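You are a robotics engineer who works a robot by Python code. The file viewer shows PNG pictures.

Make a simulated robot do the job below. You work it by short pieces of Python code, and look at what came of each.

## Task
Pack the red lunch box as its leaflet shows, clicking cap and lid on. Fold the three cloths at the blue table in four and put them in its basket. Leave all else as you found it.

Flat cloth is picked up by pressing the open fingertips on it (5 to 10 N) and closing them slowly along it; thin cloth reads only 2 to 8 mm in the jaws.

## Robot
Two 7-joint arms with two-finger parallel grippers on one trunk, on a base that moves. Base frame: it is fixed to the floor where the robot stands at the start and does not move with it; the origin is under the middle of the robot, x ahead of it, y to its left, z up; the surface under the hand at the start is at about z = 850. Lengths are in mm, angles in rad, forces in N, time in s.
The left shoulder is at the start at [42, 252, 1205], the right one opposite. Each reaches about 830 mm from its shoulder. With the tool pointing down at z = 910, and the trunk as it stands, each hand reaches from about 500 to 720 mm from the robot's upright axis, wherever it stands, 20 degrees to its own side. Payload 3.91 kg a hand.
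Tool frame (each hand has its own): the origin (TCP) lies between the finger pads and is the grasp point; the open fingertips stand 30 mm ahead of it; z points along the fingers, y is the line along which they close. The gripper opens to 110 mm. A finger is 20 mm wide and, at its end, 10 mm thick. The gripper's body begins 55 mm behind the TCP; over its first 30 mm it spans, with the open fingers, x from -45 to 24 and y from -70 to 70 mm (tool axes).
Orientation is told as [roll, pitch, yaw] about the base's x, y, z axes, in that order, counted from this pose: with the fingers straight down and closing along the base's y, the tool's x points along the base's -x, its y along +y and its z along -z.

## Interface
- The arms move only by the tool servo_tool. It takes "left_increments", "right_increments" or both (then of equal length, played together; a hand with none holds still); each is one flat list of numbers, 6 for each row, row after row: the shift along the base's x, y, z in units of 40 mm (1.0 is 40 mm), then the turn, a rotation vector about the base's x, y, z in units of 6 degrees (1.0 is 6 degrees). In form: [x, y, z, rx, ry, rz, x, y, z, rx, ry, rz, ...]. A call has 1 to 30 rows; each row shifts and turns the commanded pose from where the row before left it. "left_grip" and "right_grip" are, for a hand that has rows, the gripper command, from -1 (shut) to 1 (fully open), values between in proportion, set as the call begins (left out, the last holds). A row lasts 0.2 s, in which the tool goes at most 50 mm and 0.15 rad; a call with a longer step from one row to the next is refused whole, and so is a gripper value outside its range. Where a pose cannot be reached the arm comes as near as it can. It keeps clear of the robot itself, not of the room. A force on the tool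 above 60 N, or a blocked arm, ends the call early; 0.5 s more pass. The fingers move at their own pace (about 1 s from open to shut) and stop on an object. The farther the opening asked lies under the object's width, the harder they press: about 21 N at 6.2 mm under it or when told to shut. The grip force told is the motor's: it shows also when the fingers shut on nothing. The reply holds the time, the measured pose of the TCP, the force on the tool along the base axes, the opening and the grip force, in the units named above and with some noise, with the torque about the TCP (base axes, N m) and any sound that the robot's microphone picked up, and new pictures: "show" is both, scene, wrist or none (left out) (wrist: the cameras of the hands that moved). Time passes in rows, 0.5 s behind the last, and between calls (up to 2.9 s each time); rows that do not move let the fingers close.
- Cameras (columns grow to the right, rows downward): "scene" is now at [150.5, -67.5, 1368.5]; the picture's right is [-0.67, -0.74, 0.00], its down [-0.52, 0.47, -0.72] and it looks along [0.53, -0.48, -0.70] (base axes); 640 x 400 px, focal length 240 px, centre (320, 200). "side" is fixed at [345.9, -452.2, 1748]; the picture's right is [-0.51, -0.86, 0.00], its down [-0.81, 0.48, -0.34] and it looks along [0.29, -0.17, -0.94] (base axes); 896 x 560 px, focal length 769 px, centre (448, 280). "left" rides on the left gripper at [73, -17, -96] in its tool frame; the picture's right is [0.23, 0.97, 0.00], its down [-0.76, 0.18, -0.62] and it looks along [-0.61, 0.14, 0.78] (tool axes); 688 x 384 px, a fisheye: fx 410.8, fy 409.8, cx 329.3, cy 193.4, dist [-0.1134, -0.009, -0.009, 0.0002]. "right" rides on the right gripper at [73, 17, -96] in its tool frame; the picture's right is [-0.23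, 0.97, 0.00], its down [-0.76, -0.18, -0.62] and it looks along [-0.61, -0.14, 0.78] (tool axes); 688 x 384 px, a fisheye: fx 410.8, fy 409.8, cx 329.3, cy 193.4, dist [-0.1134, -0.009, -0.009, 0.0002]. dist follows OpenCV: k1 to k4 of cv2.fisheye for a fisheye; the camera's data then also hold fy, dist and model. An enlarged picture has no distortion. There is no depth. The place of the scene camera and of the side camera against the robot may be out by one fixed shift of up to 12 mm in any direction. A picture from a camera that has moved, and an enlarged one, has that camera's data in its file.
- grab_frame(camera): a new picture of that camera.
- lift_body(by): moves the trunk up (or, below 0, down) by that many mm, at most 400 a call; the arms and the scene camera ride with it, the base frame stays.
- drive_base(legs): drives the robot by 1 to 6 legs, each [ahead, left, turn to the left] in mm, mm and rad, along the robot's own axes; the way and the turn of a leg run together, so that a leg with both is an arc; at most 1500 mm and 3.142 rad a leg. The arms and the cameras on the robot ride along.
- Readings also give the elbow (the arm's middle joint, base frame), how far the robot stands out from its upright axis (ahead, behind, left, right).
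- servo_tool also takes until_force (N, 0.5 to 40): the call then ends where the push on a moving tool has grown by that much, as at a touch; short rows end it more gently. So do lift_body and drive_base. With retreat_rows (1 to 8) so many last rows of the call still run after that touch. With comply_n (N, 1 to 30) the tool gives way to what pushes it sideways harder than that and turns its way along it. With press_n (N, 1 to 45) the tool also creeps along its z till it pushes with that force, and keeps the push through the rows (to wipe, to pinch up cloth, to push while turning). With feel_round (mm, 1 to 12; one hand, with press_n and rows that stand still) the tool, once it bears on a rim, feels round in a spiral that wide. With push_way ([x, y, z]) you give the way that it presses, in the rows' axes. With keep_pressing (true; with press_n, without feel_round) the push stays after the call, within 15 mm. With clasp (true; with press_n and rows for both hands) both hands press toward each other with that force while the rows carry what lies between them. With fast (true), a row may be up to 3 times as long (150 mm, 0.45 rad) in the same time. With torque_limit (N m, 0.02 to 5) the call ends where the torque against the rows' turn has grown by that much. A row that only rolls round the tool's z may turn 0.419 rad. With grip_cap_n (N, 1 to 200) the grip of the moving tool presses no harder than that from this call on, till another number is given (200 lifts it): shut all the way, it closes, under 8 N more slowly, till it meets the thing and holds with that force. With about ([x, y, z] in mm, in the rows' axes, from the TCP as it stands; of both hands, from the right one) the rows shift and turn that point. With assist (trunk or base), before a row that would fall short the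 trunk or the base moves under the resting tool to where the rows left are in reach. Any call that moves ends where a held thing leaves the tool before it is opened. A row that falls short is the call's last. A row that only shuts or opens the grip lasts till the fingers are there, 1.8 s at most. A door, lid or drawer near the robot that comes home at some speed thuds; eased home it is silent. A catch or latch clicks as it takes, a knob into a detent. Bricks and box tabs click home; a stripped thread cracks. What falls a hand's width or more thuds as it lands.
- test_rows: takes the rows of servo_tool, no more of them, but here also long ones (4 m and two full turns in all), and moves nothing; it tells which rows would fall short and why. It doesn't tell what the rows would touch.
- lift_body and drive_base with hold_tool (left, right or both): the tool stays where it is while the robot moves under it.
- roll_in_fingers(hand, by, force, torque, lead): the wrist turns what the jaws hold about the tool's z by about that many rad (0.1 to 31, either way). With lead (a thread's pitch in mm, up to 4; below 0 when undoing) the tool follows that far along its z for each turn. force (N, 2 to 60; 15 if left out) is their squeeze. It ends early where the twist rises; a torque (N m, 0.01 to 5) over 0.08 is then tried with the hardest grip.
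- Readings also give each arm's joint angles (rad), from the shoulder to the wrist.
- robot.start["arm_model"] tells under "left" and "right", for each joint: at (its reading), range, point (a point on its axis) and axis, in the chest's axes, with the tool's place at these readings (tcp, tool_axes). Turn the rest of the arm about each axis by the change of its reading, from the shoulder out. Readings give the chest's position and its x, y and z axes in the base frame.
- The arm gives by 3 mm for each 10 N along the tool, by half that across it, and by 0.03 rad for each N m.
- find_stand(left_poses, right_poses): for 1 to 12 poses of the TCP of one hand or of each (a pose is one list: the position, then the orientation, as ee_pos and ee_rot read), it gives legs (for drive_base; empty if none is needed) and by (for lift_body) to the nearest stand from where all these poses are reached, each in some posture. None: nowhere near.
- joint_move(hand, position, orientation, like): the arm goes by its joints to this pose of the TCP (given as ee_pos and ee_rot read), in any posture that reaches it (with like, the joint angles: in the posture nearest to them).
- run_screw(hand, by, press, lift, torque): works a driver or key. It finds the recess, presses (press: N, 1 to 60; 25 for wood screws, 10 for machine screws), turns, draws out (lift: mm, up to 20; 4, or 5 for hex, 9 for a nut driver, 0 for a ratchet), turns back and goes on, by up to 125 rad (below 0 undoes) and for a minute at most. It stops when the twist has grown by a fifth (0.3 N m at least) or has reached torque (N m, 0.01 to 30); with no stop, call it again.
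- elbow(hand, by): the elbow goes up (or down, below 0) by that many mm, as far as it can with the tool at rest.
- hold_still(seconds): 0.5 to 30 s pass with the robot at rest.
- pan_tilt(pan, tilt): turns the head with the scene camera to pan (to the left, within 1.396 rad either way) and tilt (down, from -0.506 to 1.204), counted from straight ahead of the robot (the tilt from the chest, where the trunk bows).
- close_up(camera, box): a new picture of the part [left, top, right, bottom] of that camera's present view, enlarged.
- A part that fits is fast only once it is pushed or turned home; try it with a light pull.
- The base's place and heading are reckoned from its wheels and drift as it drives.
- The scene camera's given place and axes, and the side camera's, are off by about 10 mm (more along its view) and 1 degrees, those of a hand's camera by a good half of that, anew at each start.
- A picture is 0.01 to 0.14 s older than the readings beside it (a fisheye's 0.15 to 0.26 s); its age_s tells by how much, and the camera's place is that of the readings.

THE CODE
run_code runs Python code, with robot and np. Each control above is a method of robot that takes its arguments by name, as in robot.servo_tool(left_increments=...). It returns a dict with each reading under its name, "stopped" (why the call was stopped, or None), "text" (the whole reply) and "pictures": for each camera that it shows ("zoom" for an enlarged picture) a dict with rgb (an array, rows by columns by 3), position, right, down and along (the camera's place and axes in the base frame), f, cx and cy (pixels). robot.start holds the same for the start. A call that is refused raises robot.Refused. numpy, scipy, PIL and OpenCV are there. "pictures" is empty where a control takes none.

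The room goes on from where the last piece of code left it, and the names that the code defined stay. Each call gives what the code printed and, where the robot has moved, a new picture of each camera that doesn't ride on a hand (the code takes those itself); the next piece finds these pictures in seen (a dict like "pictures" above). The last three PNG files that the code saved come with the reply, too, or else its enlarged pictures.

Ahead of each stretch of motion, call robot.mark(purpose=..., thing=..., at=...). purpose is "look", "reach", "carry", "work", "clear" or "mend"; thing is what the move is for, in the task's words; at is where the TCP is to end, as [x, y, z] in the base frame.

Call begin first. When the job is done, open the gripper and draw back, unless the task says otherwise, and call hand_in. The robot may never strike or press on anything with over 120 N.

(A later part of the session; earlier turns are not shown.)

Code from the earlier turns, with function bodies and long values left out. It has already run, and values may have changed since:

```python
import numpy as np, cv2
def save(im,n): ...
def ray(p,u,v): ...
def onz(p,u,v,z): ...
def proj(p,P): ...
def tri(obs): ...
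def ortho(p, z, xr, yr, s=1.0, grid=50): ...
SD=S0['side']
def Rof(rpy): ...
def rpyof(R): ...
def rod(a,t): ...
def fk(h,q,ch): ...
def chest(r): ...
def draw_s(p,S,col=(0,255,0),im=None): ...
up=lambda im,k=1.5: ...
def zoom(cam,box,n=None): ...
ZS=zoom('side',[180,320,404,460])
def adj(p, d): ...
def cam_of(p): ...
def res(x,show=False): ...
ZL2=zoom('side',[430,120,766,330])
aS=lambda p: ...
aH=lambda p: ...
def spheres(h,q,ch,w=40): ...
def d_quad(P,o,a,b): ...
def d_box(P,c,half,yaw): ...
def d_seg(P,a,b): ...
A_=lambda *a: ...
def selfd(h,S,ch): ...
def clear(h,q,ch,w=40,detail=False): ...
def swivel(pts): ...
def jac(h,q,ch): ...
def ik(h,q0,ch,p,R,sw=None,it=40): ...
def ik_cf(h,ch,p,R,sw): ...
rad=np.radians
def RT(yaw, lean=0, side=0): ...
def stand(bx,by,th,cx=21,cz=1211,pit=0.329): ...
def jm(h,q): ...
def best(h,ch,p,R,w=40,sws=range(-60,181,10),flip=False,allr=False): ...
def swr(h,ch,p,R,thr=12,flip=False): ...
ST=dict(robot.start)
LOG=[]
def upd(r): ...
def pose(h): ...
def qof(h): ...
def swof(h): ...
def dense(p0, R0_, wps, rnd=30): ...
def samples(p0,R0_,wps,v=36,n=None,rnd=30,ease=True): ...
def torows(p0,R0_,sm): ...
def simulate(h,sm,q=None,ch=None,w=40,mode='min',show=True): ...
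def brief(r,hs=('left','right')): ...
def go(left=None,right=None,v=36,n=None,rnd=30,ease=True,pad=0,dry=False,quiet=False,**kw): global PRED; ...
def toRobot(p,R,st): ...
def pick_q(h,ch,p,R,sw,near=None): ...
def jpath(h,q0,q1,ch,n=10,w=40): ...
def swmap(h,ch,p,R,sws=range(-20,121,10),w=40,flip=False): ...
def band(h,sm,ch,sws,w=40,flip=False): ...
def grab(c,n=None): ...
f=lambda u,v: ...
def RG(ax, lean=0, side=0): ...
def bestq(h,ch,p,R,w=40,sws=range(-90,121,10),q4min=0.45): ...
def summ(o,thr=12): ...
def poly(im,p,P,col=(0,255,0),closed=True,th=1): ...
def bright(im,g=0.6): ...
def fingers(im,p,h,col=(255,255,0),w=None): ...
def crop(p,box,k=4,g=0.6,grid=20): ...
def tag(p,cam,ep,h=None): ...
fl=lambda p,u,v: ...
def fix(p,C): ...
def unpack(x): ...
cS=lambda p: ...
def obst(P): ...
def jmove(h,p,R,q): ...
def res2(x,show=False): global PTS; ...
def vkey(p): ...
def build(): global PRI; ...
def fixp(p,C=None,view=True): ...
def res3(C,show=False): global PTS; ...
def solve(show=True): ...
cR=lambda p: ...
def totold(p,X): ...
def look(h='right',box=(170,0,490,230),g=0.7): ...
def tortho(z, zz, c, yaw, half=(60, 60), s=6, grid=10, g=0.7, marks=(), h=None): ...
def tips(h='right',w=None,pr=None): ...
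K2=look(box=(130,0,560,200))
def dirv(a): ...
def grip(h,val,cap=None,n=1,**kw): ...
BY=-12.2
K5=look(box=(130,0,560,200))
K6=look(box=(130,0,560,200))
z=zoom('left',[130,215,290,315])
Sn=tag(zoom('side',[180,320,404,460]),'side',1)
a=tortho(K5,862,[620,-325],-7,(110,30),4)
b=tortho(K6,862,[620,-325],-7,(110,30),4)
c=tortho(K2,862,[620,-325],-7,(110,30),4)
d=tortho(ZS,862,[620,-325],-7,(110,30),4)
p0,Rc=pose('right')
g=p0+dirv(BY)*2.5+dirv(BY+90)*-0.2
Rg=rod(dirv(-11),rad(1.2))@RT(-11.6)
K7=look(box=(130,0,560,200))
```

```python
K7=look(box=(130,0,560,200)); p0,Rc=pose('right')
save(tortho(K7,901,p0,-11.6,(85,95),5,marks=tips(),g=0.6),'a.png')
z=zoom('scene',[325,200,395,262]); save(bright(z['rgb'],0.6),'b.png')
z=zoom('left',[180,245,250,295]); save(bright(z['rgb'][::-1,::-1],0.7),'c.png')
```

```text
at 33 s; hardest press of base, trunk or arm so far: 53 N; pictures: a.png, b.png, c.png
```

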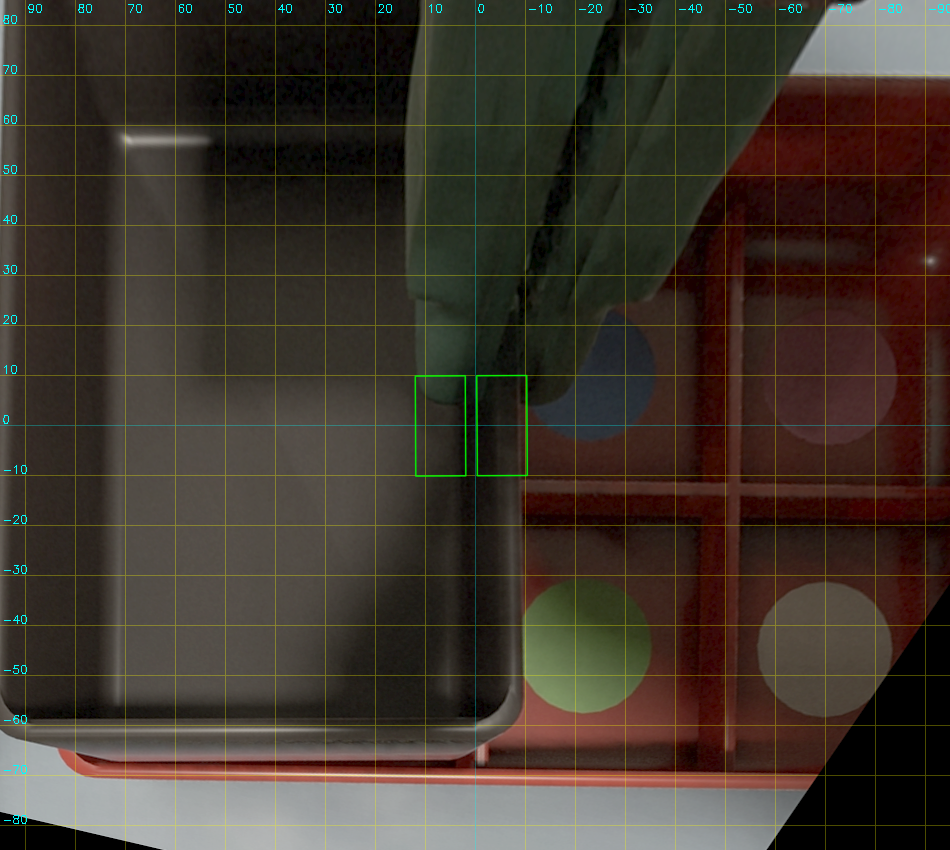

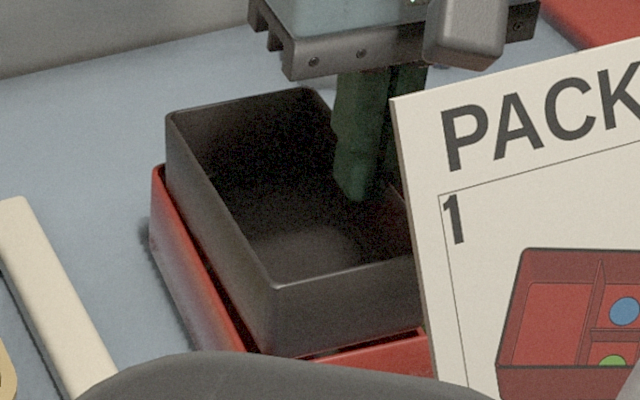

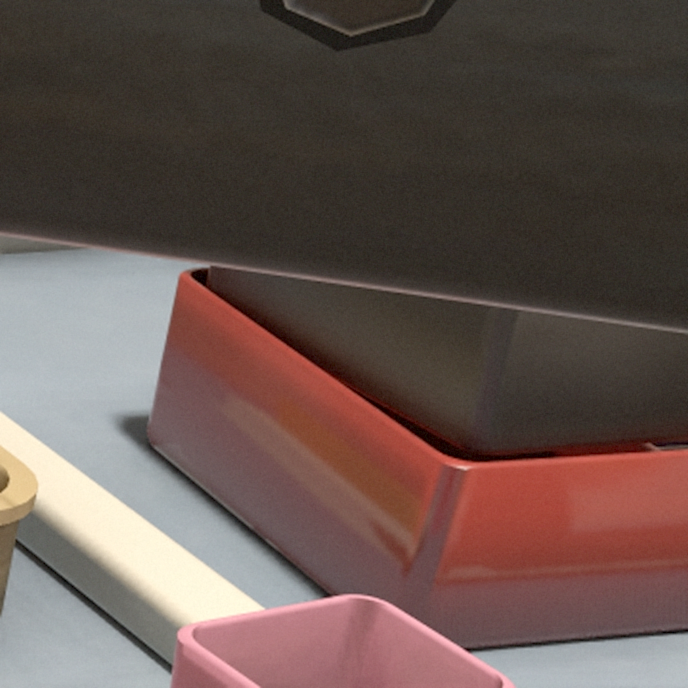

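```python
p0,Rc=pose('right'); g=p0+dirv(BY)*0.0+dirv(BY+90)*-1.6
Rg=rod(dirv(-11),rad(0.6))@RT(-12.7)
r=go(right=[(A_(g[0],g[1],962),Rg),(A_(g[0],g[1],959),Rg),(A_(g[0],g[1],916),None)],v=6,rnd=1,until_force=3.5)
K8=look(box=(130,0,560,200)); save(bright(K8['rgb'],0.8),'a.png')
```

```text
t 34.6 stopped: stopped in row 5 (right hand): the force on the tool changed by as much as was asked; the commanded pose now lies on the row's line, as far along as the tool got
  right [583.6, -458.3, 956.1] [  0.5  -0.4 -13. ] w 2.3 gf 21.0 F [0.1, -0.1, -0.5] T [-0.02, 0.0, 0.0] sw 43 [ 0.48  2.07 -0.87  1.86 -1.15  0.81 -2.47] {'leaf': 63, 'dark': 76}
  * right joints allow a turn about the tool's z of : [6.283, -0.524]
  * hardest press of base, trunk or arm so far : 53 N
  * stops so far : 2
  * stopped in row 5 (right hand) : the force on the tool changed by as much as was asked; the commanded pose now lies on the row's line, as far along as the tool got
at 35 s; hardest press of base, trunk or arm so far: 53 N; pictures: scene, side, a.png
```

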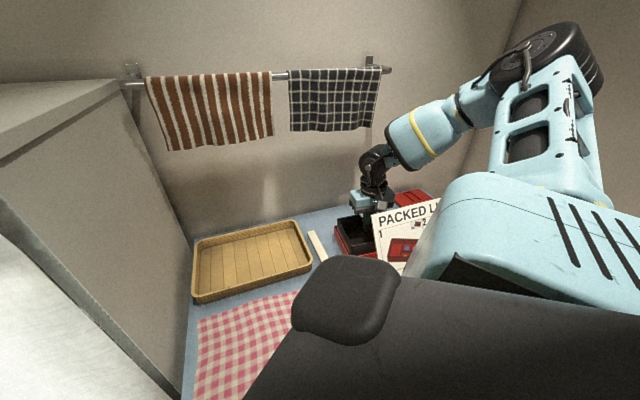

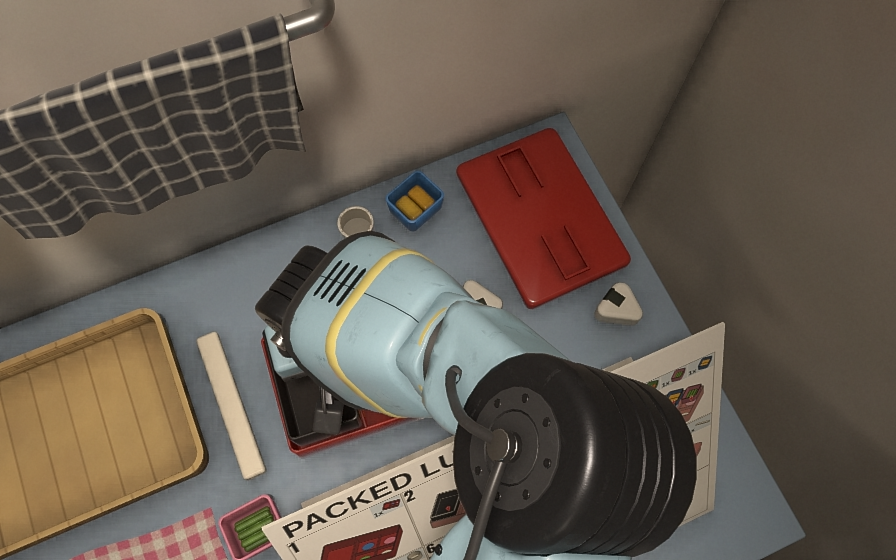

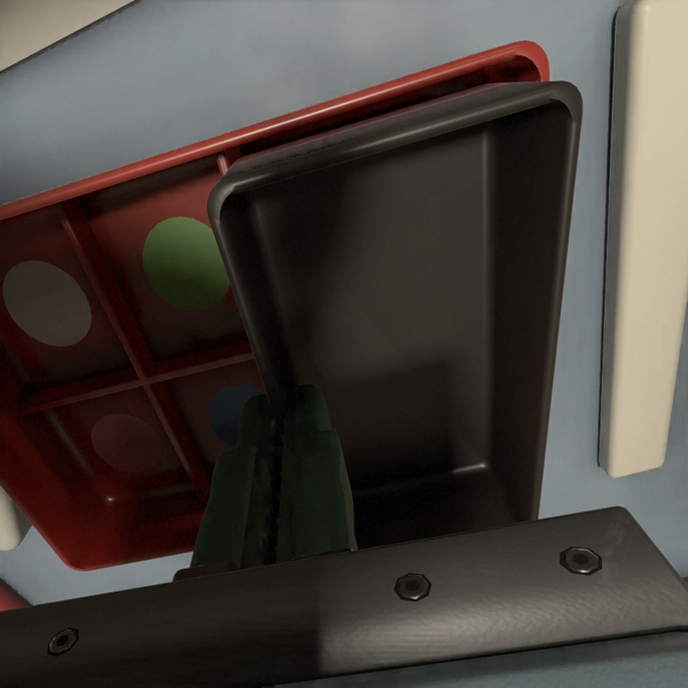

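```python
K8=look(box=(130,0,560,200)); p0,Rc=pose('right')
save(tortho(K8,889,p0,-12.7,(85,95),5,marks=tips(),g=0.6),'a.png')
Sn=tag(zoom('side',[250,340,410,470]),'side',1); save(tortho(Sn,895,[560,-410],-11.7,(70,70),6,g=0.6),'b.png')
z=zoom('scene',[325,200,395,262]); save(bright(z['rgb'],0.6),'c.png')
print(LOG[-1]['text'])
```

```text
clock: 34.6
left_ee_pos: [226.5, 56.9, 1070.0]
left_ee_rot: [0.0, -0.351, -0.716]
left_wrist_force: [-0.1, -0.1, -0.3]
left_wrist_torque: [0.0, -0.03, 0.0]
left_width: 109.9
left_gripper_force: 0.0
left_joint angles: [1.792, 0.387, -1.302, 2.454, -1.696, 1.532, -2.407]
left_elbow: [118.0, 394.8, 1177.8]
right_ee_pos: [583.6, -458.3, 956.1]
right_ee_rot: [0.008, -0.007, -0.227]
right_wrist_force: [0.1, -0.1, -0.5]
right_wrist_torque: [-0.02, 0.0, 0.0]
right_width: 2.3
right_gripper_force: 21.0
right_joint angles: [0.48, 2.073, -0.873, 1.855, -1.148, 0.813, -2.473]
right_elbow: [359.1, -535.0, 1346.0]
right joints allow a turn about the tool's z of: [6.283, -0.524]
trunk travel left (down, up): [-460.0, 54.0]
robot x, y, heading: [13.2, -100.5, 0.596]
stands out: [420.0, 280.0, 430.0, 670.0]
chest position: [34.9, -84.8, 1210.6]
chest axes: [[0.7845, 0.5285, -0.3245], [-0.5588, 0.8293, 0.0], [0.2691, 0.1813, 0.9459]]
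head pan, tilt: [-1.051, 0.621]
hardest press of base, trunk or arm so far: 53 N
stops so far: 2
stopped in row 5 (right hand): the force on the tool changed by as much as was asked; the commanded pose now lies on the row's line, as far along as the tool got
at 35 s; hardest press of base, trunk or arm so far: 53 N; pictures: a.png, b.png, c.png
```

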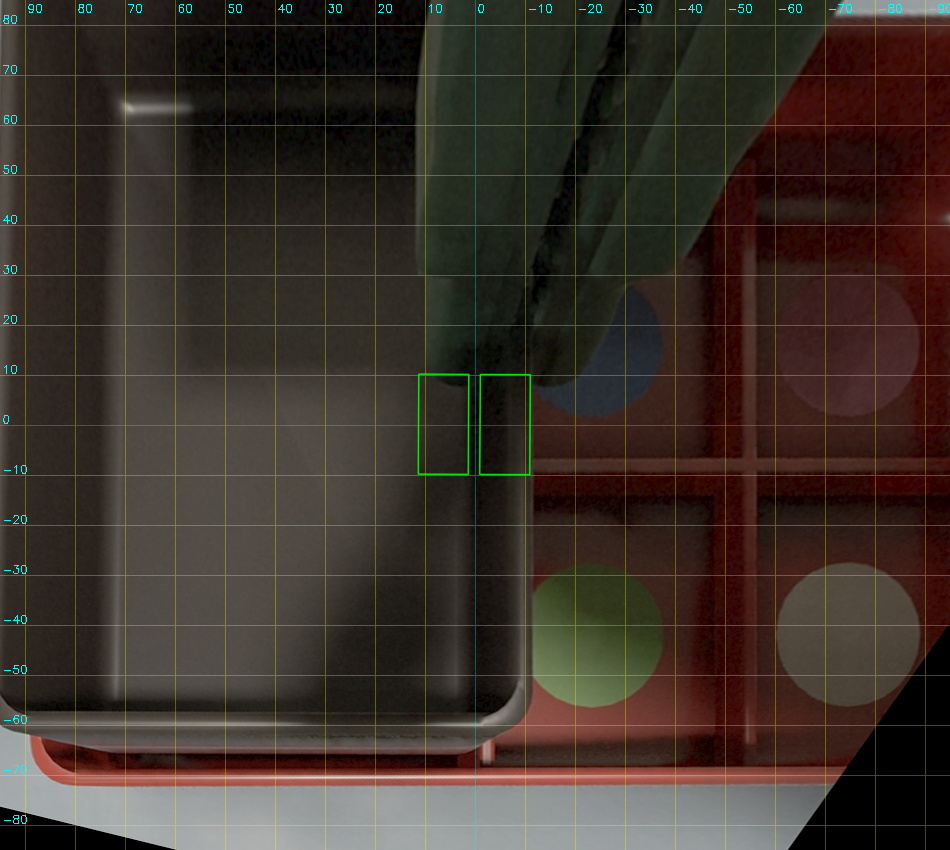

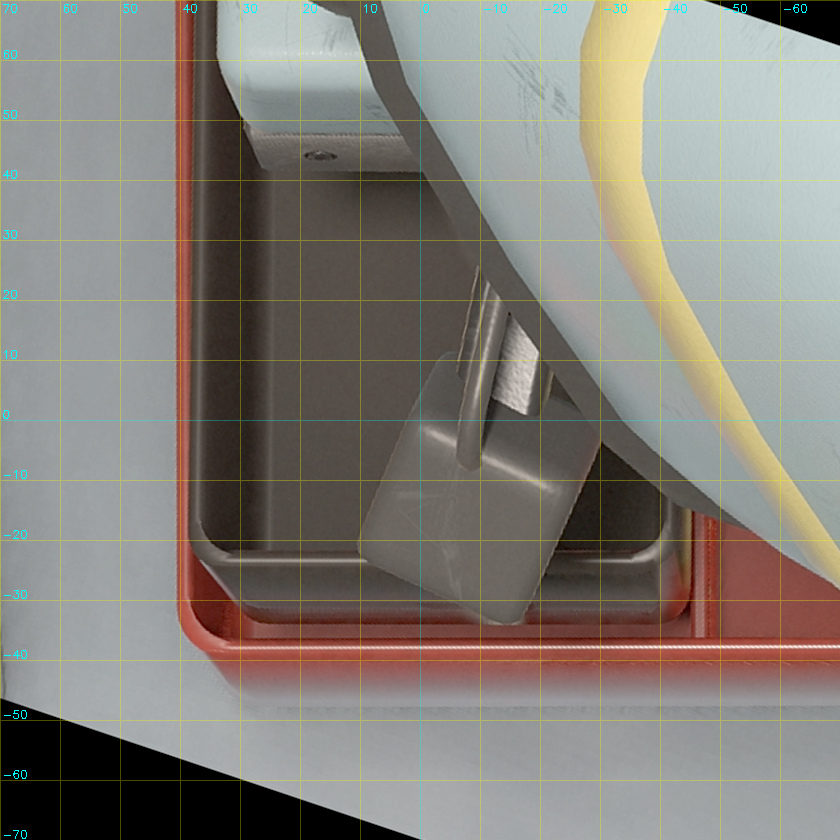

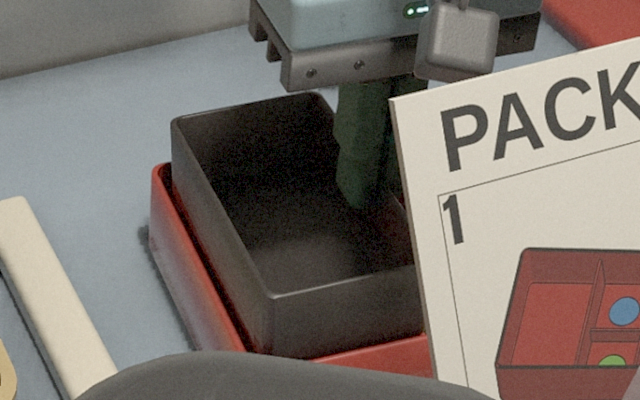

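```python
p0,Rc=pose('right'); g=p0+dirv(BY)*-0.5+dirv(BY+90)*2.1
r=go(right=[(A_(g[0],g[1],956.5),None),(A_(g[0],g[1],953),None),(A_(g[0],g[1],916),None)],v=6,rnd=1,until_force=4)
K9=look(box=(130,0,560,200)); save(bright(K9['rgb'],0.8),'a.png')
```

```text
t 36.9 stopped: stopped in row 8 (right hand): the force on the tool changed by as much as was asked; the commanded pose now lies on the row's line, as far along as the tool got
  right [583.5, -456.2, 924.7] [  0.5  -0.4 -13. ] w 2.3 gf 21.1 F [-0.3, -0.1, 0.3] T [-0.01, 0.03, 0.0] sw 42 [ 0.43  2.01 -0.87  1.84 -1.21  0.77 -2.43] {'leaf': 55}
  * right joints allow a turn about the tool's z of : [6.283, -0.524]
  * hardest press of base, trunk or arm so far : 53 N
  * stops so far : 2
  * stopped in row 8 (right hand) : the force on the tool changed by as much as was asked; the commanded pose now lies on the row's line, as far along as the tool got
at 37 s; hardest press of base, trunk or arm so far: 53 N; pictures: scene, side, a.png
```

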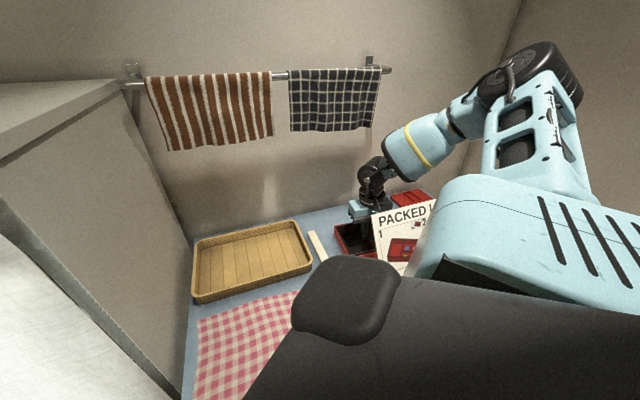

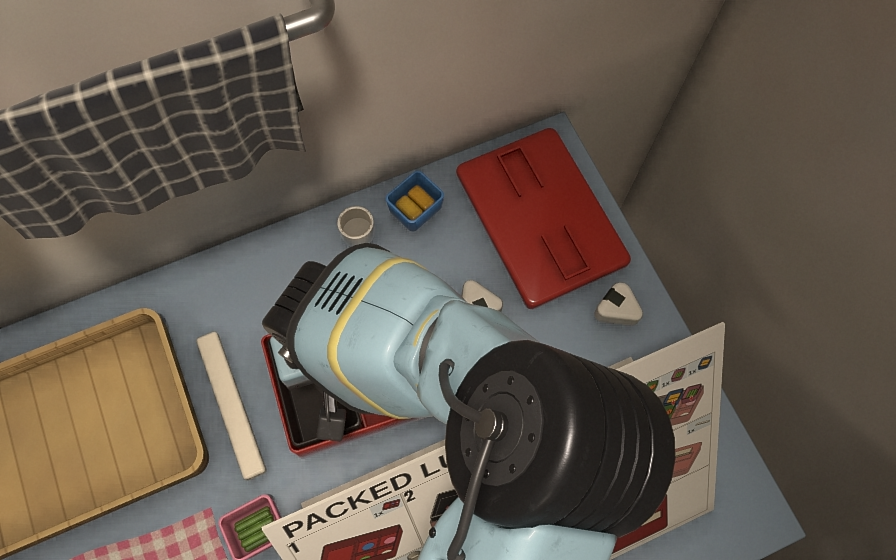

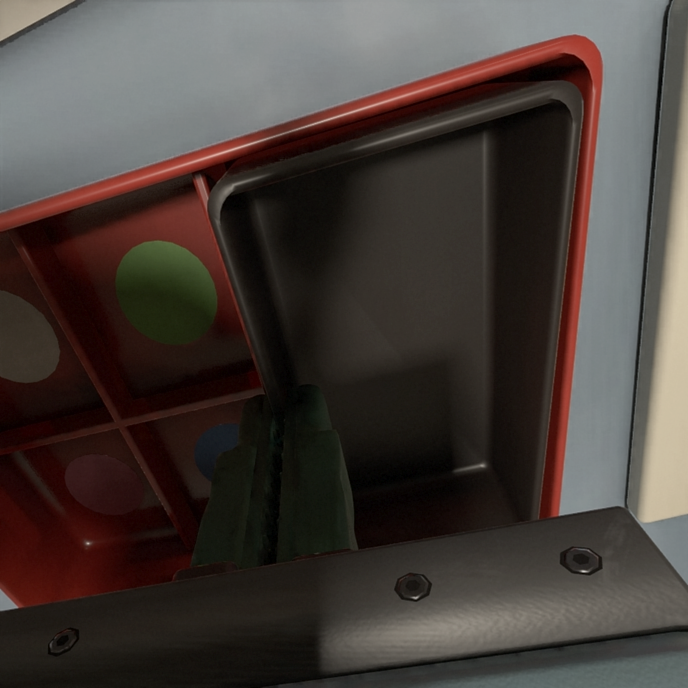

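```python
robot.mark(purpose='clear',thing='black tray',at=[584,-456,960])
r=grip('right',-0.78)
ZO=tag(zoom('side',[440,235,660,372]),'side',1); save(ZO['rgb'],'c.png')
a=tortho(ZO,873,[585,-640],0,(45,45),7);b=tortho(ZL2,873,[490,-788],0,(45,45),7); a=tortho(ZL2,873,[585,-640],0,(45,45),7); save(np.hstack([a,b]),'a.png')
K9=look(box=(130,0,560,200)); save(bright(K9['rgb'],0.8),'b.png')
```

```text
t 37.5 stopped: None
  right [583.5, -456.2, 924.6] [  0.5  -0.4 -13. ] w 12.2 gf 0.1 F [0.0, -0.1, 0.0] T [0.02, 0.01, 0.0] sw 42 [ 0.43  2.01 -0.87  1.84 -1.21  0.77 -2.43] {'leaf': 54}
  * left_mean force : [0.16, 0.12, -0.22]
  * right_mean force : [-0.1, -0.09, 0.2]
  * right joints allow a turn about the tool's z of : [6.283, -0.524]
  * hardest press of base, trunk or arm so far : 53 N
  * stops so far : 2
at 37 s; hardest press of base, trunk or arm so far: 53 N; pictures: scene, side, c.png, a.png, b.png
```

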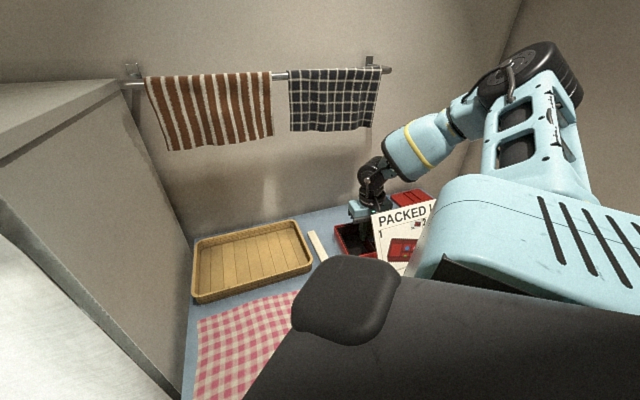

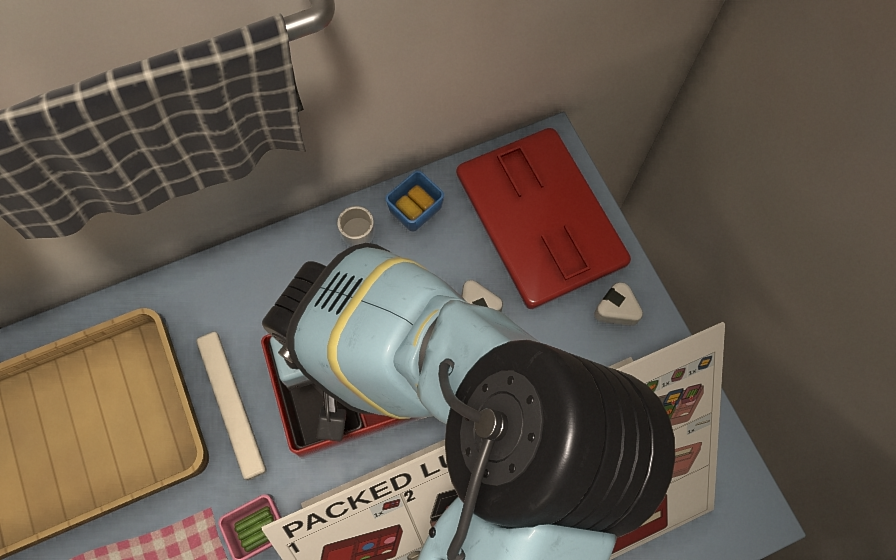

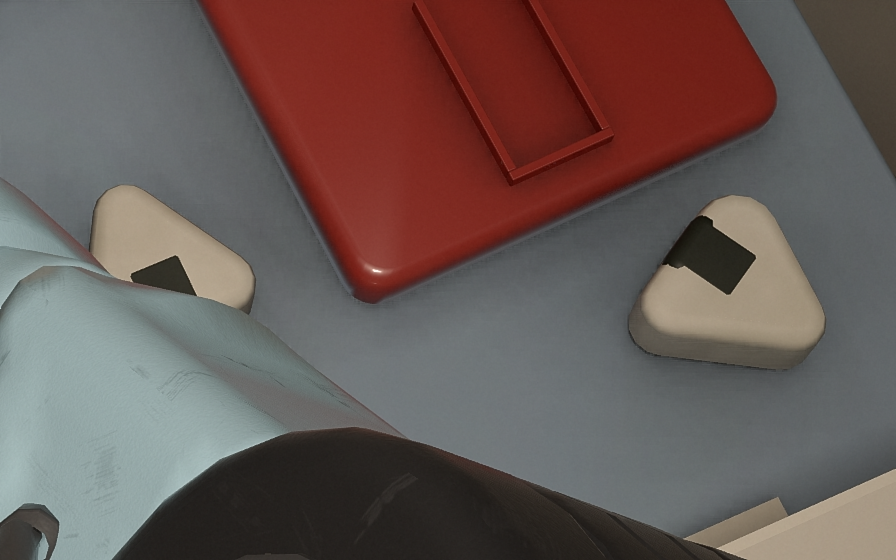

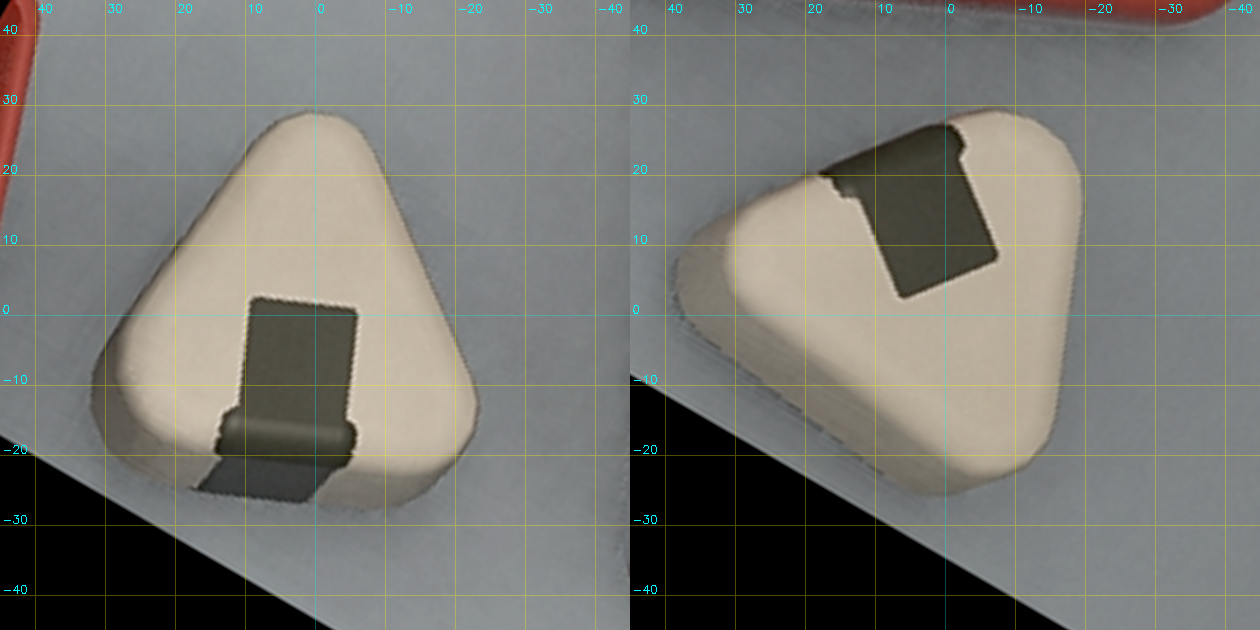

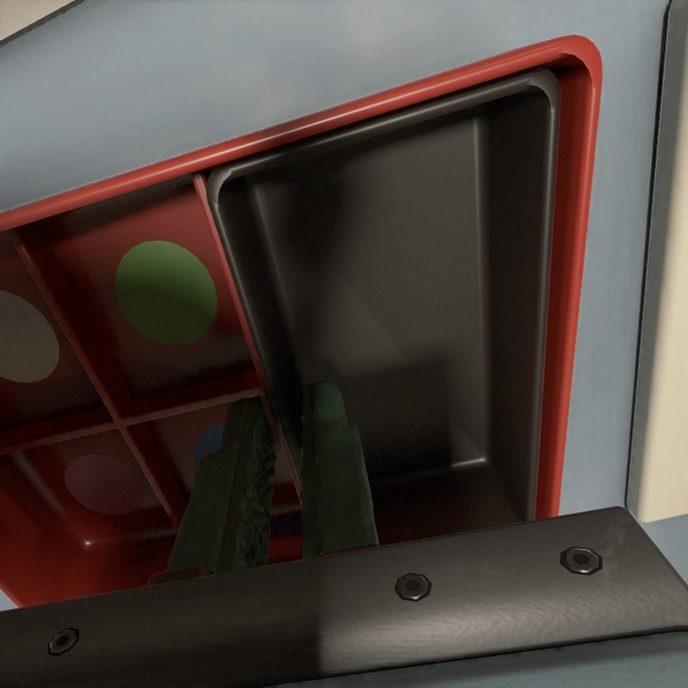

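```python
ch=chest(ST)
save(tortho(ZL2,868,[600,-760],0,(160,130),3,grid=20),'a.png')
for th in(34,42):
    c2=stand(13,-100,th,23)
    print(th,' side: 0,8,15')
    for ln in(15,20,25,30,35):
        print(' lean',ln,*[summ(bestq('right',c2,[490.5-10*0.36*0,-789.3,895]+RT(-69,ln,sd)[:,2]*-30+A_(0,0,-30),RT(-69,ln,sd),w=60,sws=range(-90,41,10)),20) for sd in(0,8,15)])
swmap('right',ch,A_(490.5,-789.3,865)-30*RT(-69,25,10)[:,2],RT(-69,25,10),range(-80,21,20),60)
```

```text
34  side: 0,8,15
 lean 15   9[ -80, -40]  27[ -70, -40]  45[ -70, -10]
 lean 20   8[ -80, -70]  23[ -70, -40]  41[ -70, -10]
 lean 25   4[ -80, -60]  22[ -70, -70]  35[ -70, -20]
 lean 30   0[ -80, -80]  20[ -70, -60]  31[ -70, -30]
 lean 35   0[ -80, -80]  14[ -70, -70]  31[ -70, -40]
42  side: 0,8,15
 lean 15  10[ -80, -60]  29[ -70, -30]  46[ -70,   0]
 lean 20  10[ -80, -70]  27[ -70, -40]  43[ -70, -10]
 lean 25   6[ -80, -60]  26[ -70, -60]  38[ -70, -20]
 lean 30   3[ -80, -80]  23[ -70, -60]  36[ -70, -30]
 lean 35   5[ -80, -80]  18[ -70, -70]  36[ -70, -30]
[ 491. -776.  892.]
     -80 [1.74 0.85 2.   1.41 1.7  0.79 2.65] {'leaf': 6, 'table': 72}
     -60 [2.05 0.95 2.03 1.41 1.44 0.55 2.65] {'leaf': 23, 'table': 72}
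     -60 [-1.09  2.19 -1.11  1.41  1.44  0.55  2.65] {'leaf': 23, 'table': 72}
     -40 [2.41 1.04 2.   1.41 1.01 0.33 2.83] {'leaf': 19, 'table': 72}
     -40 [-0.73  2.1  -1.14  1.41  1.01  0.33  2.83] {'leaf': 19, 'table': 72}
     -20 [ 2.85  1.12  1.89  1.41 -0.01  0.21 -2.67] {'leaf': 12, 'table': 72}
     -20 [-0.3   2.02 -1.25  1.41 -0.01  0.21 -2.67] {'leaf': 12, 'table': 72}
     0 [ 0.22  1.97 -1.45  1.41 -1.02  0.33 -1.89] {'leaf': 0, 'table': 72}
     20 [ 0.78  1.97 -1.7   1.41 -1.44  0.56 -1.71] {'leaf': -19, 'table': 72}
at 37 s; hardest press of base, trunk or arm so far: 53 N; pictures: a.png
```

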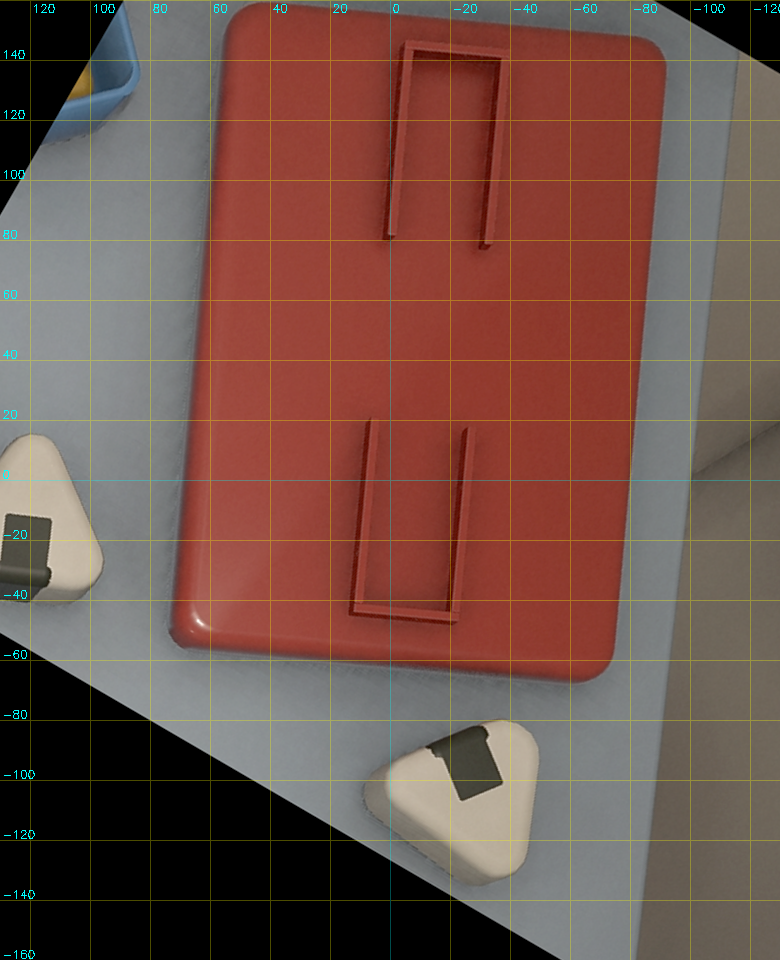

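```python
for ln in(0,-5,-10,-15):
    print(' lean',ln,*[summ(bestq('right',ch,A_(490.5,-789.3,865)-30*RT(111,ln,-sd)[:,2],RT(111,ln,-sd),w=60,sws=range(-90,41,10)),25) for sd in(6,9,12,15)])
R2=RT(111,-12,-10); P2=A_(490.5,-789.3,866)-30*R2[:,2]; print(R2[:,2])
swmap('right',ch,P2,R2,range(-70,1,10),60)
swmap('right',ch,P2+A_(5,10,60),R2,range(-70,1,10),60)
for z in(1105,1115):print(z,onz(fixp(SD),725,322,z).round(),onz(fixp(SD),262,524,z).round())
Rq=RT(-101.7,-12,0)
swmap('right',ch,[612,-426,975],Rq,range(-60,61,20),50)
```

```text
lean 0  29[ -50, -40]  35[ -50, -20]  39[ -50, -10]  40[ -50,   0]
 lean -5  30[ -60, -40]  35[ -60, -30]  42[ -60, -10]  46[ -60,   0]
 lean -10  26[ -70, -40]  34[ -70, -40]  42[ -70, -20]  46[ -60,   0]
 lean -15  22[ -70, -40]  29[ -70, -40]  38[ -70, -30]  45[ -70, -10]
[-0.08873761 -0.25338338 -0.96328734]
[ 493. -782.  895.]
     -70 [ 1.88  1.02  2.    1.18  1.31  0.93 -0.3 ] {'leaf': 28}
     -60 [ 2.05  1.06  2.    1.18  1.14  0.84 -0.26] {'leaf': 36}
     -60 [-1.09  2.08 -1.14  1.18  1.14  0.84 -0.26] {'leaf': 36}
     -50 [ 2.23  1.1   1.99  1.18  0.94  0.75 -0.19] {'leaf': 35}
     -50 [-0.91  2.04 -1.15  1.18  0.94  0.75 -0.19] {'leaf': 35}
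     -40 [ 2.42  1.14  1.96  1.18  0.72  0.68 -0.08] {'leaf': 31}
     -40 [-0.72  2.   -1.18  1.18  0.72  0.68 -0.08] {'leaf': 31}
     -30 [2.64 1.17 1.91 1.18 0.47 0.62 0.05] {'leaf': 26}
     -30 [-0.5   1.97 -1.23  1.18  0.47  0.62  0.05] {'leaf': 26}
     -20 [2.88 1.2  1.84 1.18 0.19 0.59 0.22] {'leaf': 22}
     -20 [-0.27  1.94 -1.3   1.18  0.19  0.59  0.22] {'leaf': 22}
     -10 [-0.01  1.92 -1.39  1.18 -0.11  0.58  0.4 ] {'leaf': 19}
     0 [ 0.27  1.91 -1.5   1.18 -0.39  0.61  0.58] {'leaf': 14}
[ 498. -772.  955.]
     -70 [ 2.07  0.95  1.79  1.27  1.27  1.01 -0.33] {'leaf': 54}
     -70 [-1.07  2.19 -1.35  1.27  1.27  1.01 -0.33] {'leaf': 54}
     -60 [ 2.24  0.98  1.79  1.27  1.1   0.91 -0.28] {'leaf': 56}
     -60 [-0.9   2.17 -1.35  1.27  1.1   0.91 -0.28] {'leaf': 56}
     -50 [ 2.41  1.    1.79  1.27  0.91  0.81 -0.2 ] {'leaf': 57}
     -50 [-0.73  2.14 -1.35  1.27  0.91  0.81 -0.2 ] {'leaf': 57}
     -40 [ 2.6   1.02  1.78  1.27  0.7   0.74 -0.09] {'leaf': 59}
     -40 [-0.54  2.12 -1.36  1.27  0.7   0.74 -0.09] {'leaf': 59}
     -30 [2.79 1.04 1.76 1.27 0.46 0.68 0.04] {'leaf': 60}
     -30 [-0.36  2.1  -1.38  1.27  0.46  0.68  0.04] {'leaf': 60}
     -20 [-0.16  2.09 -1.41  1.27  0.19  0.64  0.21] {'leaf': 60}
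     -10 [ 0.04  2.07 -1.44  1.27 -0.09  0.64  0.39] {'leaf': 56}
     0 [ 0.25  2.06 -1.48  1.27 -0.37  0.66  0.56] {'leaf': 52}
1105 [ 396. -770. 1105.] [ 449. -340. 1105.]
1115 [ 395. -765. 1115.] [ 447. -341. 1115.]
[ 612 -426  975]
     -60 [ 2.22  0.25  1.93  1.77  1.42  1.29 -2.71] {'dark': 43}
     -40 [ 2.47  0.36  2.09  1.77  1.17  1.02 -2.63] {'dark': 44}
     -20 [ 2.71  0.5   2.22  1.77  0.84  0.78 -2.44] {'dark': 45}
     0 [ 2.95  0.67  2.32  1.77  0.36  0.62 -2.08] {'dark': 50}
     0 [-0.2   2.47 -0.82  1.77  0.36  0.62 -2.08] {'dark': 50}
     20 [ 0.06  2.29 -0.76  1.77 -0.25  0.61 -1.59] {'dark': 58}
     40 [ 0.37  2.1  -0.78  1.77 -0.77  0.75 -1.2 ] {'dark': 56}
     60 [ 0.84  1.93 -0.97  1.77 -1.12  0.97 -0.99] {'leaf': 73, 'dark': 52}
at 37 s; hardest press of base, trunk or arm so far: 53 N; pictures: none, as the robot has not moved
```

```python
R2=RT(111,-6,-8); P2=A_(490.5,-789.3,866)-30*R2[:,2]; H2p=P2+A_(8,8,75)
p0,Rc=pose('right'); WP=[(p0+A_(0,0,30),None),(p0+A_(8,-25,75),RT(-5))]
q1=simulate('right',samples(p0,Rc,WP),w=64,show=False)[-1]
q2=pick_q('right',ch,H2p,R2,-45,q1); print(q1.round(2),q2.round(2)); jpath('right',q1,q2,ch,n=12,w=64)
simulate('right',samples(H2p,R2,[(P2+A_(2,1,30),None),(P2,None)],v=20),q=q2,w=64);
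```

```text
[ 0.57  2.13 -0.89  1.79 -1.07  0.94 -2.73] [-0.58  2.08 -1.42  1.14  0.78  0.96 -0.14]
0.0 [ 591. -481. 1000.] tilt 0 sw 45 {'leaf': 55, 'dark': 62}
0.1 [ 570. -498.  976.] tilt 7 sw 38 {'leaf': 62, 'dark': 63}
0.2 [ 551. -516.  958.] tilt 12 sw 31 {'leaf': 78, 'dark': 74}
0.2 [ 533. -535.  944.] tilt 16 sw 24 {'leaf': 67}
0.3 [ 519. -555.  934.] tilt 19 sw 17 {'leaf': 51}
0.4 [ 507. -578.  927.] tilt 20 sw 9 {'leaf': 42}
0.5 [ 497. -602.  923.] tilt 20 sw 2 {'leaf': 41}
0.6 [ 491. -629.  922.] tilt 19 sw -6 {'leaf': 46}
0.7 [ 487. -658.  924.] tilt 17 sw -14 {'leaf': 53}
0.8 [ 486. -688.  930.] tilt 14 sw -22 {'leaf': 54}
0.8 [ 488. -718.  940.] tilt 11 sw -30 {'leaf': 57}
0.9 [ 493. -748.  954.] tilt 9 sw -37 {'leaf': 58}
1.0 [ 501. -777.  970.] tilt 10 sw -45 {'leaf': 55}
0 [ 500. -778.  962.] ok sw -44 [-0.59  2.06 -1.4   1.13  0.78  0.95 -0.13] {'leaf': 58}
1 [ 498. -781.  946.] ok sw -43 [-0.62  2.03 -1.36  1.11  0.76  0.92 -0.13] {'leaf': 52}
2 [ 496. -783.  930.] ok sw -42 [-0.64  2.   -1.31  1.1   0.75  0.9  -0.12] {'leaf': 43}
3 [ 495. -784.  914.] ok sw -41 [-0.67  1.97 -1.26  1.07  0.73  0.87 -0.1 ] {'leaf': 36}
4 [ 494. -785.  901.] ok sw -40 [-0.7   1.95 -1.21  1.06  0.71  0.85 -0.09] {'leaf': 32}
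5 [ 493. -785.  896.] ok sw -39 [-0.71  1.93 -1.19  1.05  0.7   0.84 -0.08] {'leaf': 31}
at 37 s; hardest press of base, trunk or arm so far: 53 N; pictures: none, as the robot has not moved
```

```python
H2p=P2+A_(14,14,120); WP=[(p0+A_(0,0,35),None),(A_(592,-495,1040),RT(-5))]
q1=simulate('right',samples(p0,Rc,WP),w=64,show=False)[-1]
q2=pick_q('right',ch,H2p,R2,-54,q1); print(q1.round(2),q2.round(2)); jpath('right',q1,q2,ch,n=10,w=64)
simulate('right',samples(H2p,R2,[(P2+A_(2,1,30),None),(P2,None)],v=30),q=q2,w=64);
simulate('right',samples(p0,Rc,WP),w=64);
```

```text
[ 0.63  2.19 -0.89  1.76 -1.    1.03 -2.8 ] [-0.65  2.15 -1.53  1.16  0.91  1.09 -0.19]
0.0 [ 592. -495. 1040.] tilt 0 sw 46 {'leaf': 62, 'dark': 61}
0.1 [ 565. -512. 1010.] tilt 9 sw 37 {'leaf': 64, 'dark': 62}
0.2 [ 541. -530.  988.] tilt 16 sw 28 {'dark': 65}
0.3 [ 520. -551.  973.] tilt 21 sw 18 {'leaf': 68, 'dark': 80}
0.4 [ 504. -576.  963.] tilt 23 sw 8 {'leaf': 54}
0.5 [ 493. -603.  959.] tilt 23 sw -2 {'leaf': 53}
0.6 [ 486. -635.  959.] tilt 21 sw -12 {'leaf': 59}
0.7 [ 484. -669.  965.] tilt 17 sw -23 {'leaf': 70}
0.8 [ 486. -704.  976.] tilt 12 sw -33 {'leaf': 52}
0.9 [ 494. -739.  994.] tilt 9 sw -44 {'leaf': 39}
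1.0 [ 507. -771. 1016.] tilt 10 sw -54 {'leaf': 40}
0 [ 506. -773. 1003.] ok sw -53 [-0.66  2.14 -1.5   1.16  0.91  1.07 -0.19] {'leaf': 43}
1 [ 502. -777.  977.] ok sw -51 [-0.69  2.09 -1.43  1.14  0.9   1.02 -0.19] {'leaf': 53}
2 [ 499. -780.  951.] ok sw -50 [-0.73  2.05 -1.36  1.12  0.89  0.98 -0.18] {'leaf': 54}
3 [ 496. -783.  924.] ok sw -48 [-0.78  2.01 -1.27  1.09  0.87  0.93 -0.16] {'leaf': 41}
4 [ 494. -785.  905.] ok sw -46 [-0.82  1.97 -1.2   1.06  0.84  0.9  -0.14] {'leaf': 35}
5 [ 493. -785.  896.] ok sw -45 [-0.84  1.95 -1.16  1.05  0.82  0.88 -0.13] {'leaf': 33}
0 [ 584. -456.  942.] ok sw 42 [ 0.45  2.05 -0.87  1.85 -1.18  0.79 -2.45] {'leaf': 64}
1 [ 585. -464.  975.] ok sw 43 [ 0.51  2.1  -0.88  1.85 -1.11  0.85 -2.54] {'leaf': 56, 'dark': 71}
2 [ 588. -479. 1006.] ok sw 44 [ 0.58  2.15 -0.89  1.81 -1.05  0.93 -2.67] {'leaf': 52, 'dark': 66}
3 [ 591. -490. 1029.] ok sw 45 [ 0.62  2.18 -0.89  1.78 -1.02  1.   -2.76] {'leaf': 58, 'dark': 62}
4 [ 592. -495. 1040.] ok sw 46 [ 0.63  2.19 -0.89  1.76 -1.    1.03 -2.8 ] {'leaf': 62, 'dark': 61}
at 37 s; hardest press of base, trunk or arm so far: 53 N; pictures: none, as the robot has not moved
```

```python
robot.mark(purpose='reach',thing='rice ball (far right)',at=[493,-785,896])
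r=go(right=WP,v=40,right_grip=0.2)
r=jmove('right',H2p,R2,q2)
r=go(right=[(P2+A_(2,1,42),R2)],v=30,until_force=6,pad=1)
```

```text
t 38.8 stopped: None
  right [591.9, -494.7, 1040.6] [ 0.2 -0.2 -4.9] w 66.2 gf 0.0 F [0.1, 0.0, -0.1] T [0.0, 0.04, 0.0] sw 47 [ 0.65  2.18 -0.9   1.76 -1.01  1.03 -2.8 ] {'leaf': 62, 'dark': 62}
  * right joints allow a turn about the tool's z of : [6.283, -0.175]
  * hardest press of base, trunk or arm so far : 53 N
  * stops so far : 2
t 42.8 stopped: None
  right [506.8, -771.6, 1015.7] [  7.9   5.9 111. ] w 66.2 gf 0.0 F [0.2, 0.1, -0.3] T [-0.02, 0.05, 0.0] sw -49 [-0.56  2.15 -1.53  1.16  0.83  1.06 -0.16] {'leaf': 40}
  * hardest press of base, trunk or arm so far : 53 N
  * stops so far : 2
  asked q [-0.65  2.15 -1.53  1.16  0.91  1.09 -0.19]
t 46.5 stopped: None
  right [495.5, -783.1, 937.4] [  8.1   5.8 111.1] w 66.2 gf 0.0 F [0.3, -0.1, -0.2] T [0.02, 0.05, 0.0] sw -45 [-0.67  2.02 -1.34  1.1   0.8   0.93 -0.14] {'leaf': 47}
  * right joints allow a turn about the tool's z of : [3.316, -3.665]
  * hardest press of base, trunk or arm so far : 53 N
  * stops so far : 2
at 46 s; hardest press of base, trunk or arm so far: 53 N; pictures: scene, side
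```

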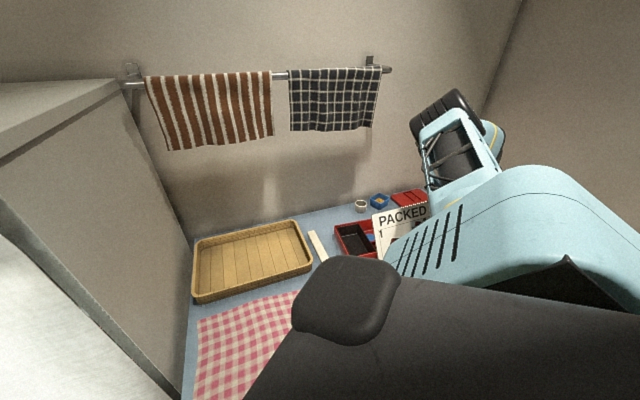

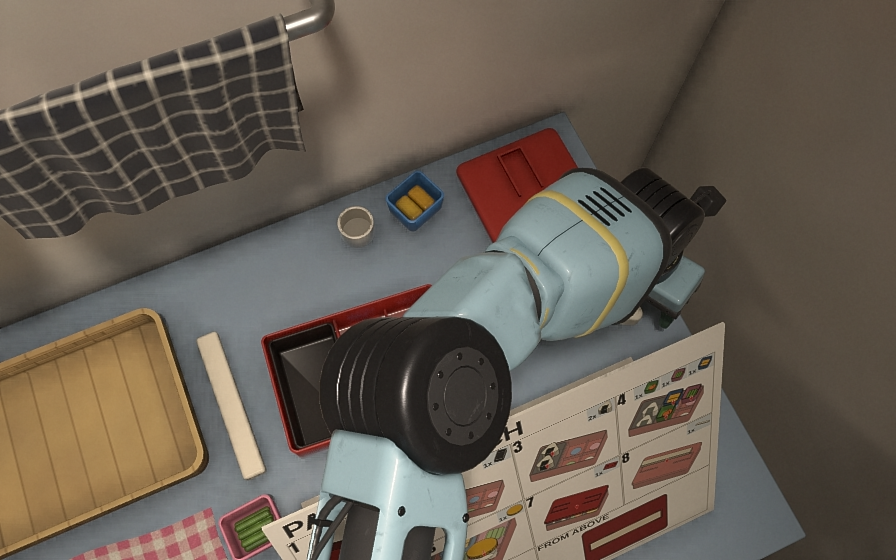

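```python
K=look(box=(150,0,510,220)); save(bright(K['rgb'],0.8),'a.png'); p0,Rc=pose('right')
tp=p0+30*Rc[:,2]
save(tortho(K,878,[490.5,-789.3],21,(65,60),6,marks=tips(),g=0.8),'b.png'); print(tp)
z=zoom('side',[540,240,740,400],'c.png')
```

```text
[ 492.64453788 -787.41161161  907.84908899]
at 46 s; hardest press of base, trunk or arm so far: 53 N; pictures: a.png, b.png, c.png
```

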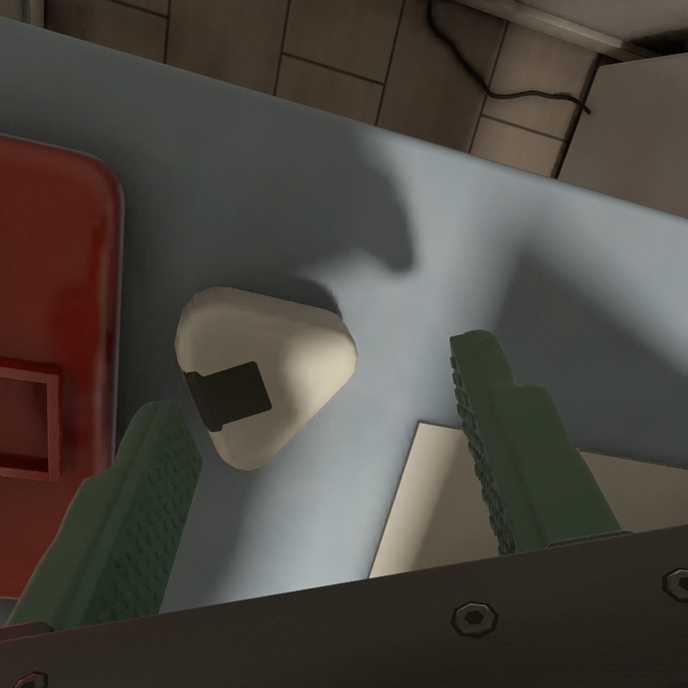

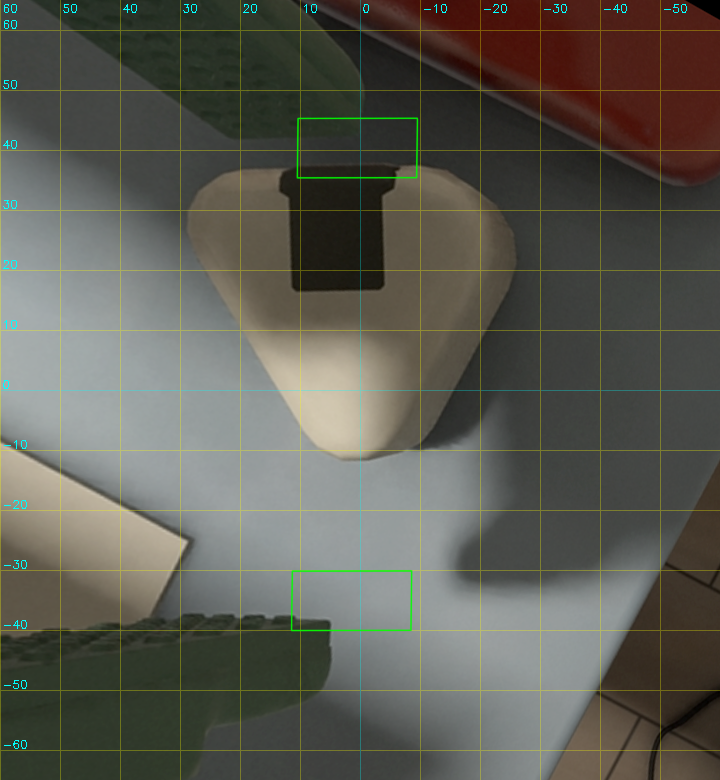

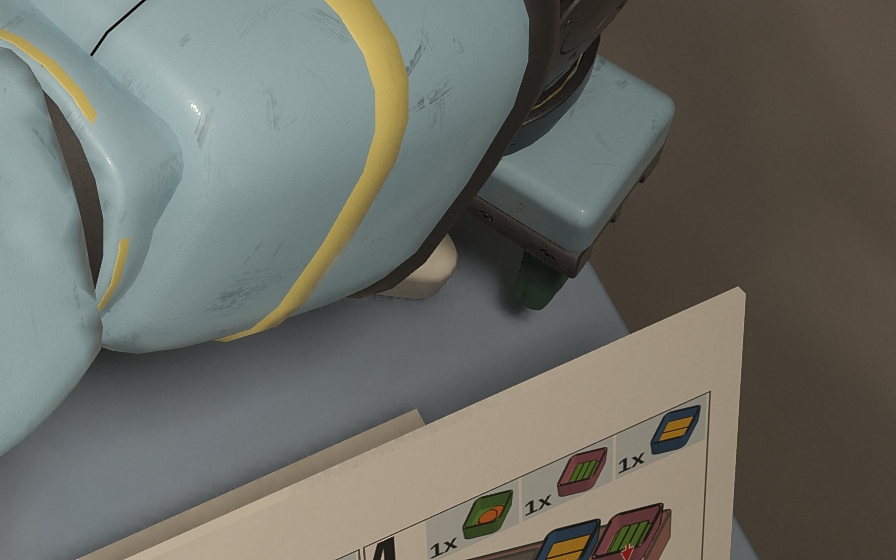

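```python
R2=RT(112,-6,-8); tip=A_(490.5,-789.3,864.5)+dirv(21)*12.0+dirv(111)*2.0; g=tip-30*R2[:,2]
r=go(right=[(g+A_(1,0.5,28),R2),(g,None)],v=14,rnd=5,until_force=5,right_grip=58/55-1)
if r['stopped'] is None: r=grip('right',-1,cap=7)
K=look(box=(150,0,510,220)); save(bright(K['rgb'],0.8),'a.png')
```

```text
t 48.8 stopped: None
  right [504.6, -779.0, 894.2] [  7.8   6.1 111.6] w 58.2 gf 0.0 F [0.4, -0.1, -0.2] T [0.01, 0.06, -0.01] sw -40 [-0.75  1.95 -1.15  1.04  0.72  0.85 -0.08] {'leaf': 38}
  * right joints allow a turn about the tool's z of : [3.142, -3.491]
  * hardest press of base, trunk or arm so far : 53 N
  * stops so far : 2
t 49.9 stopped: None
  right [504.6, -778.9, 894.0] [  8.1   6.4 112.1] w 51.3 gf 6.2 F [0.1, -0.1, -0.3] T [-0.01, 0.03, 0.01] sw -40 [-0.75  1.96 -1.15  1.05  0.72  0.84 -0.08] {'leaf': 39}
  * left_mean force : [0.15, -0.11, -0.2]
  * right_mean force : [0.26, -0.16, -0.06]
  * right joints allow a turn about the tool's z of : [3.142, -3.491]
  * hardest press of base, trunk or arm so far : 53 N
  * stops so far : 2
at 50 s; hardest press of base, trunk or arm so far: 53 N; pictures: scene, side, a.png
```

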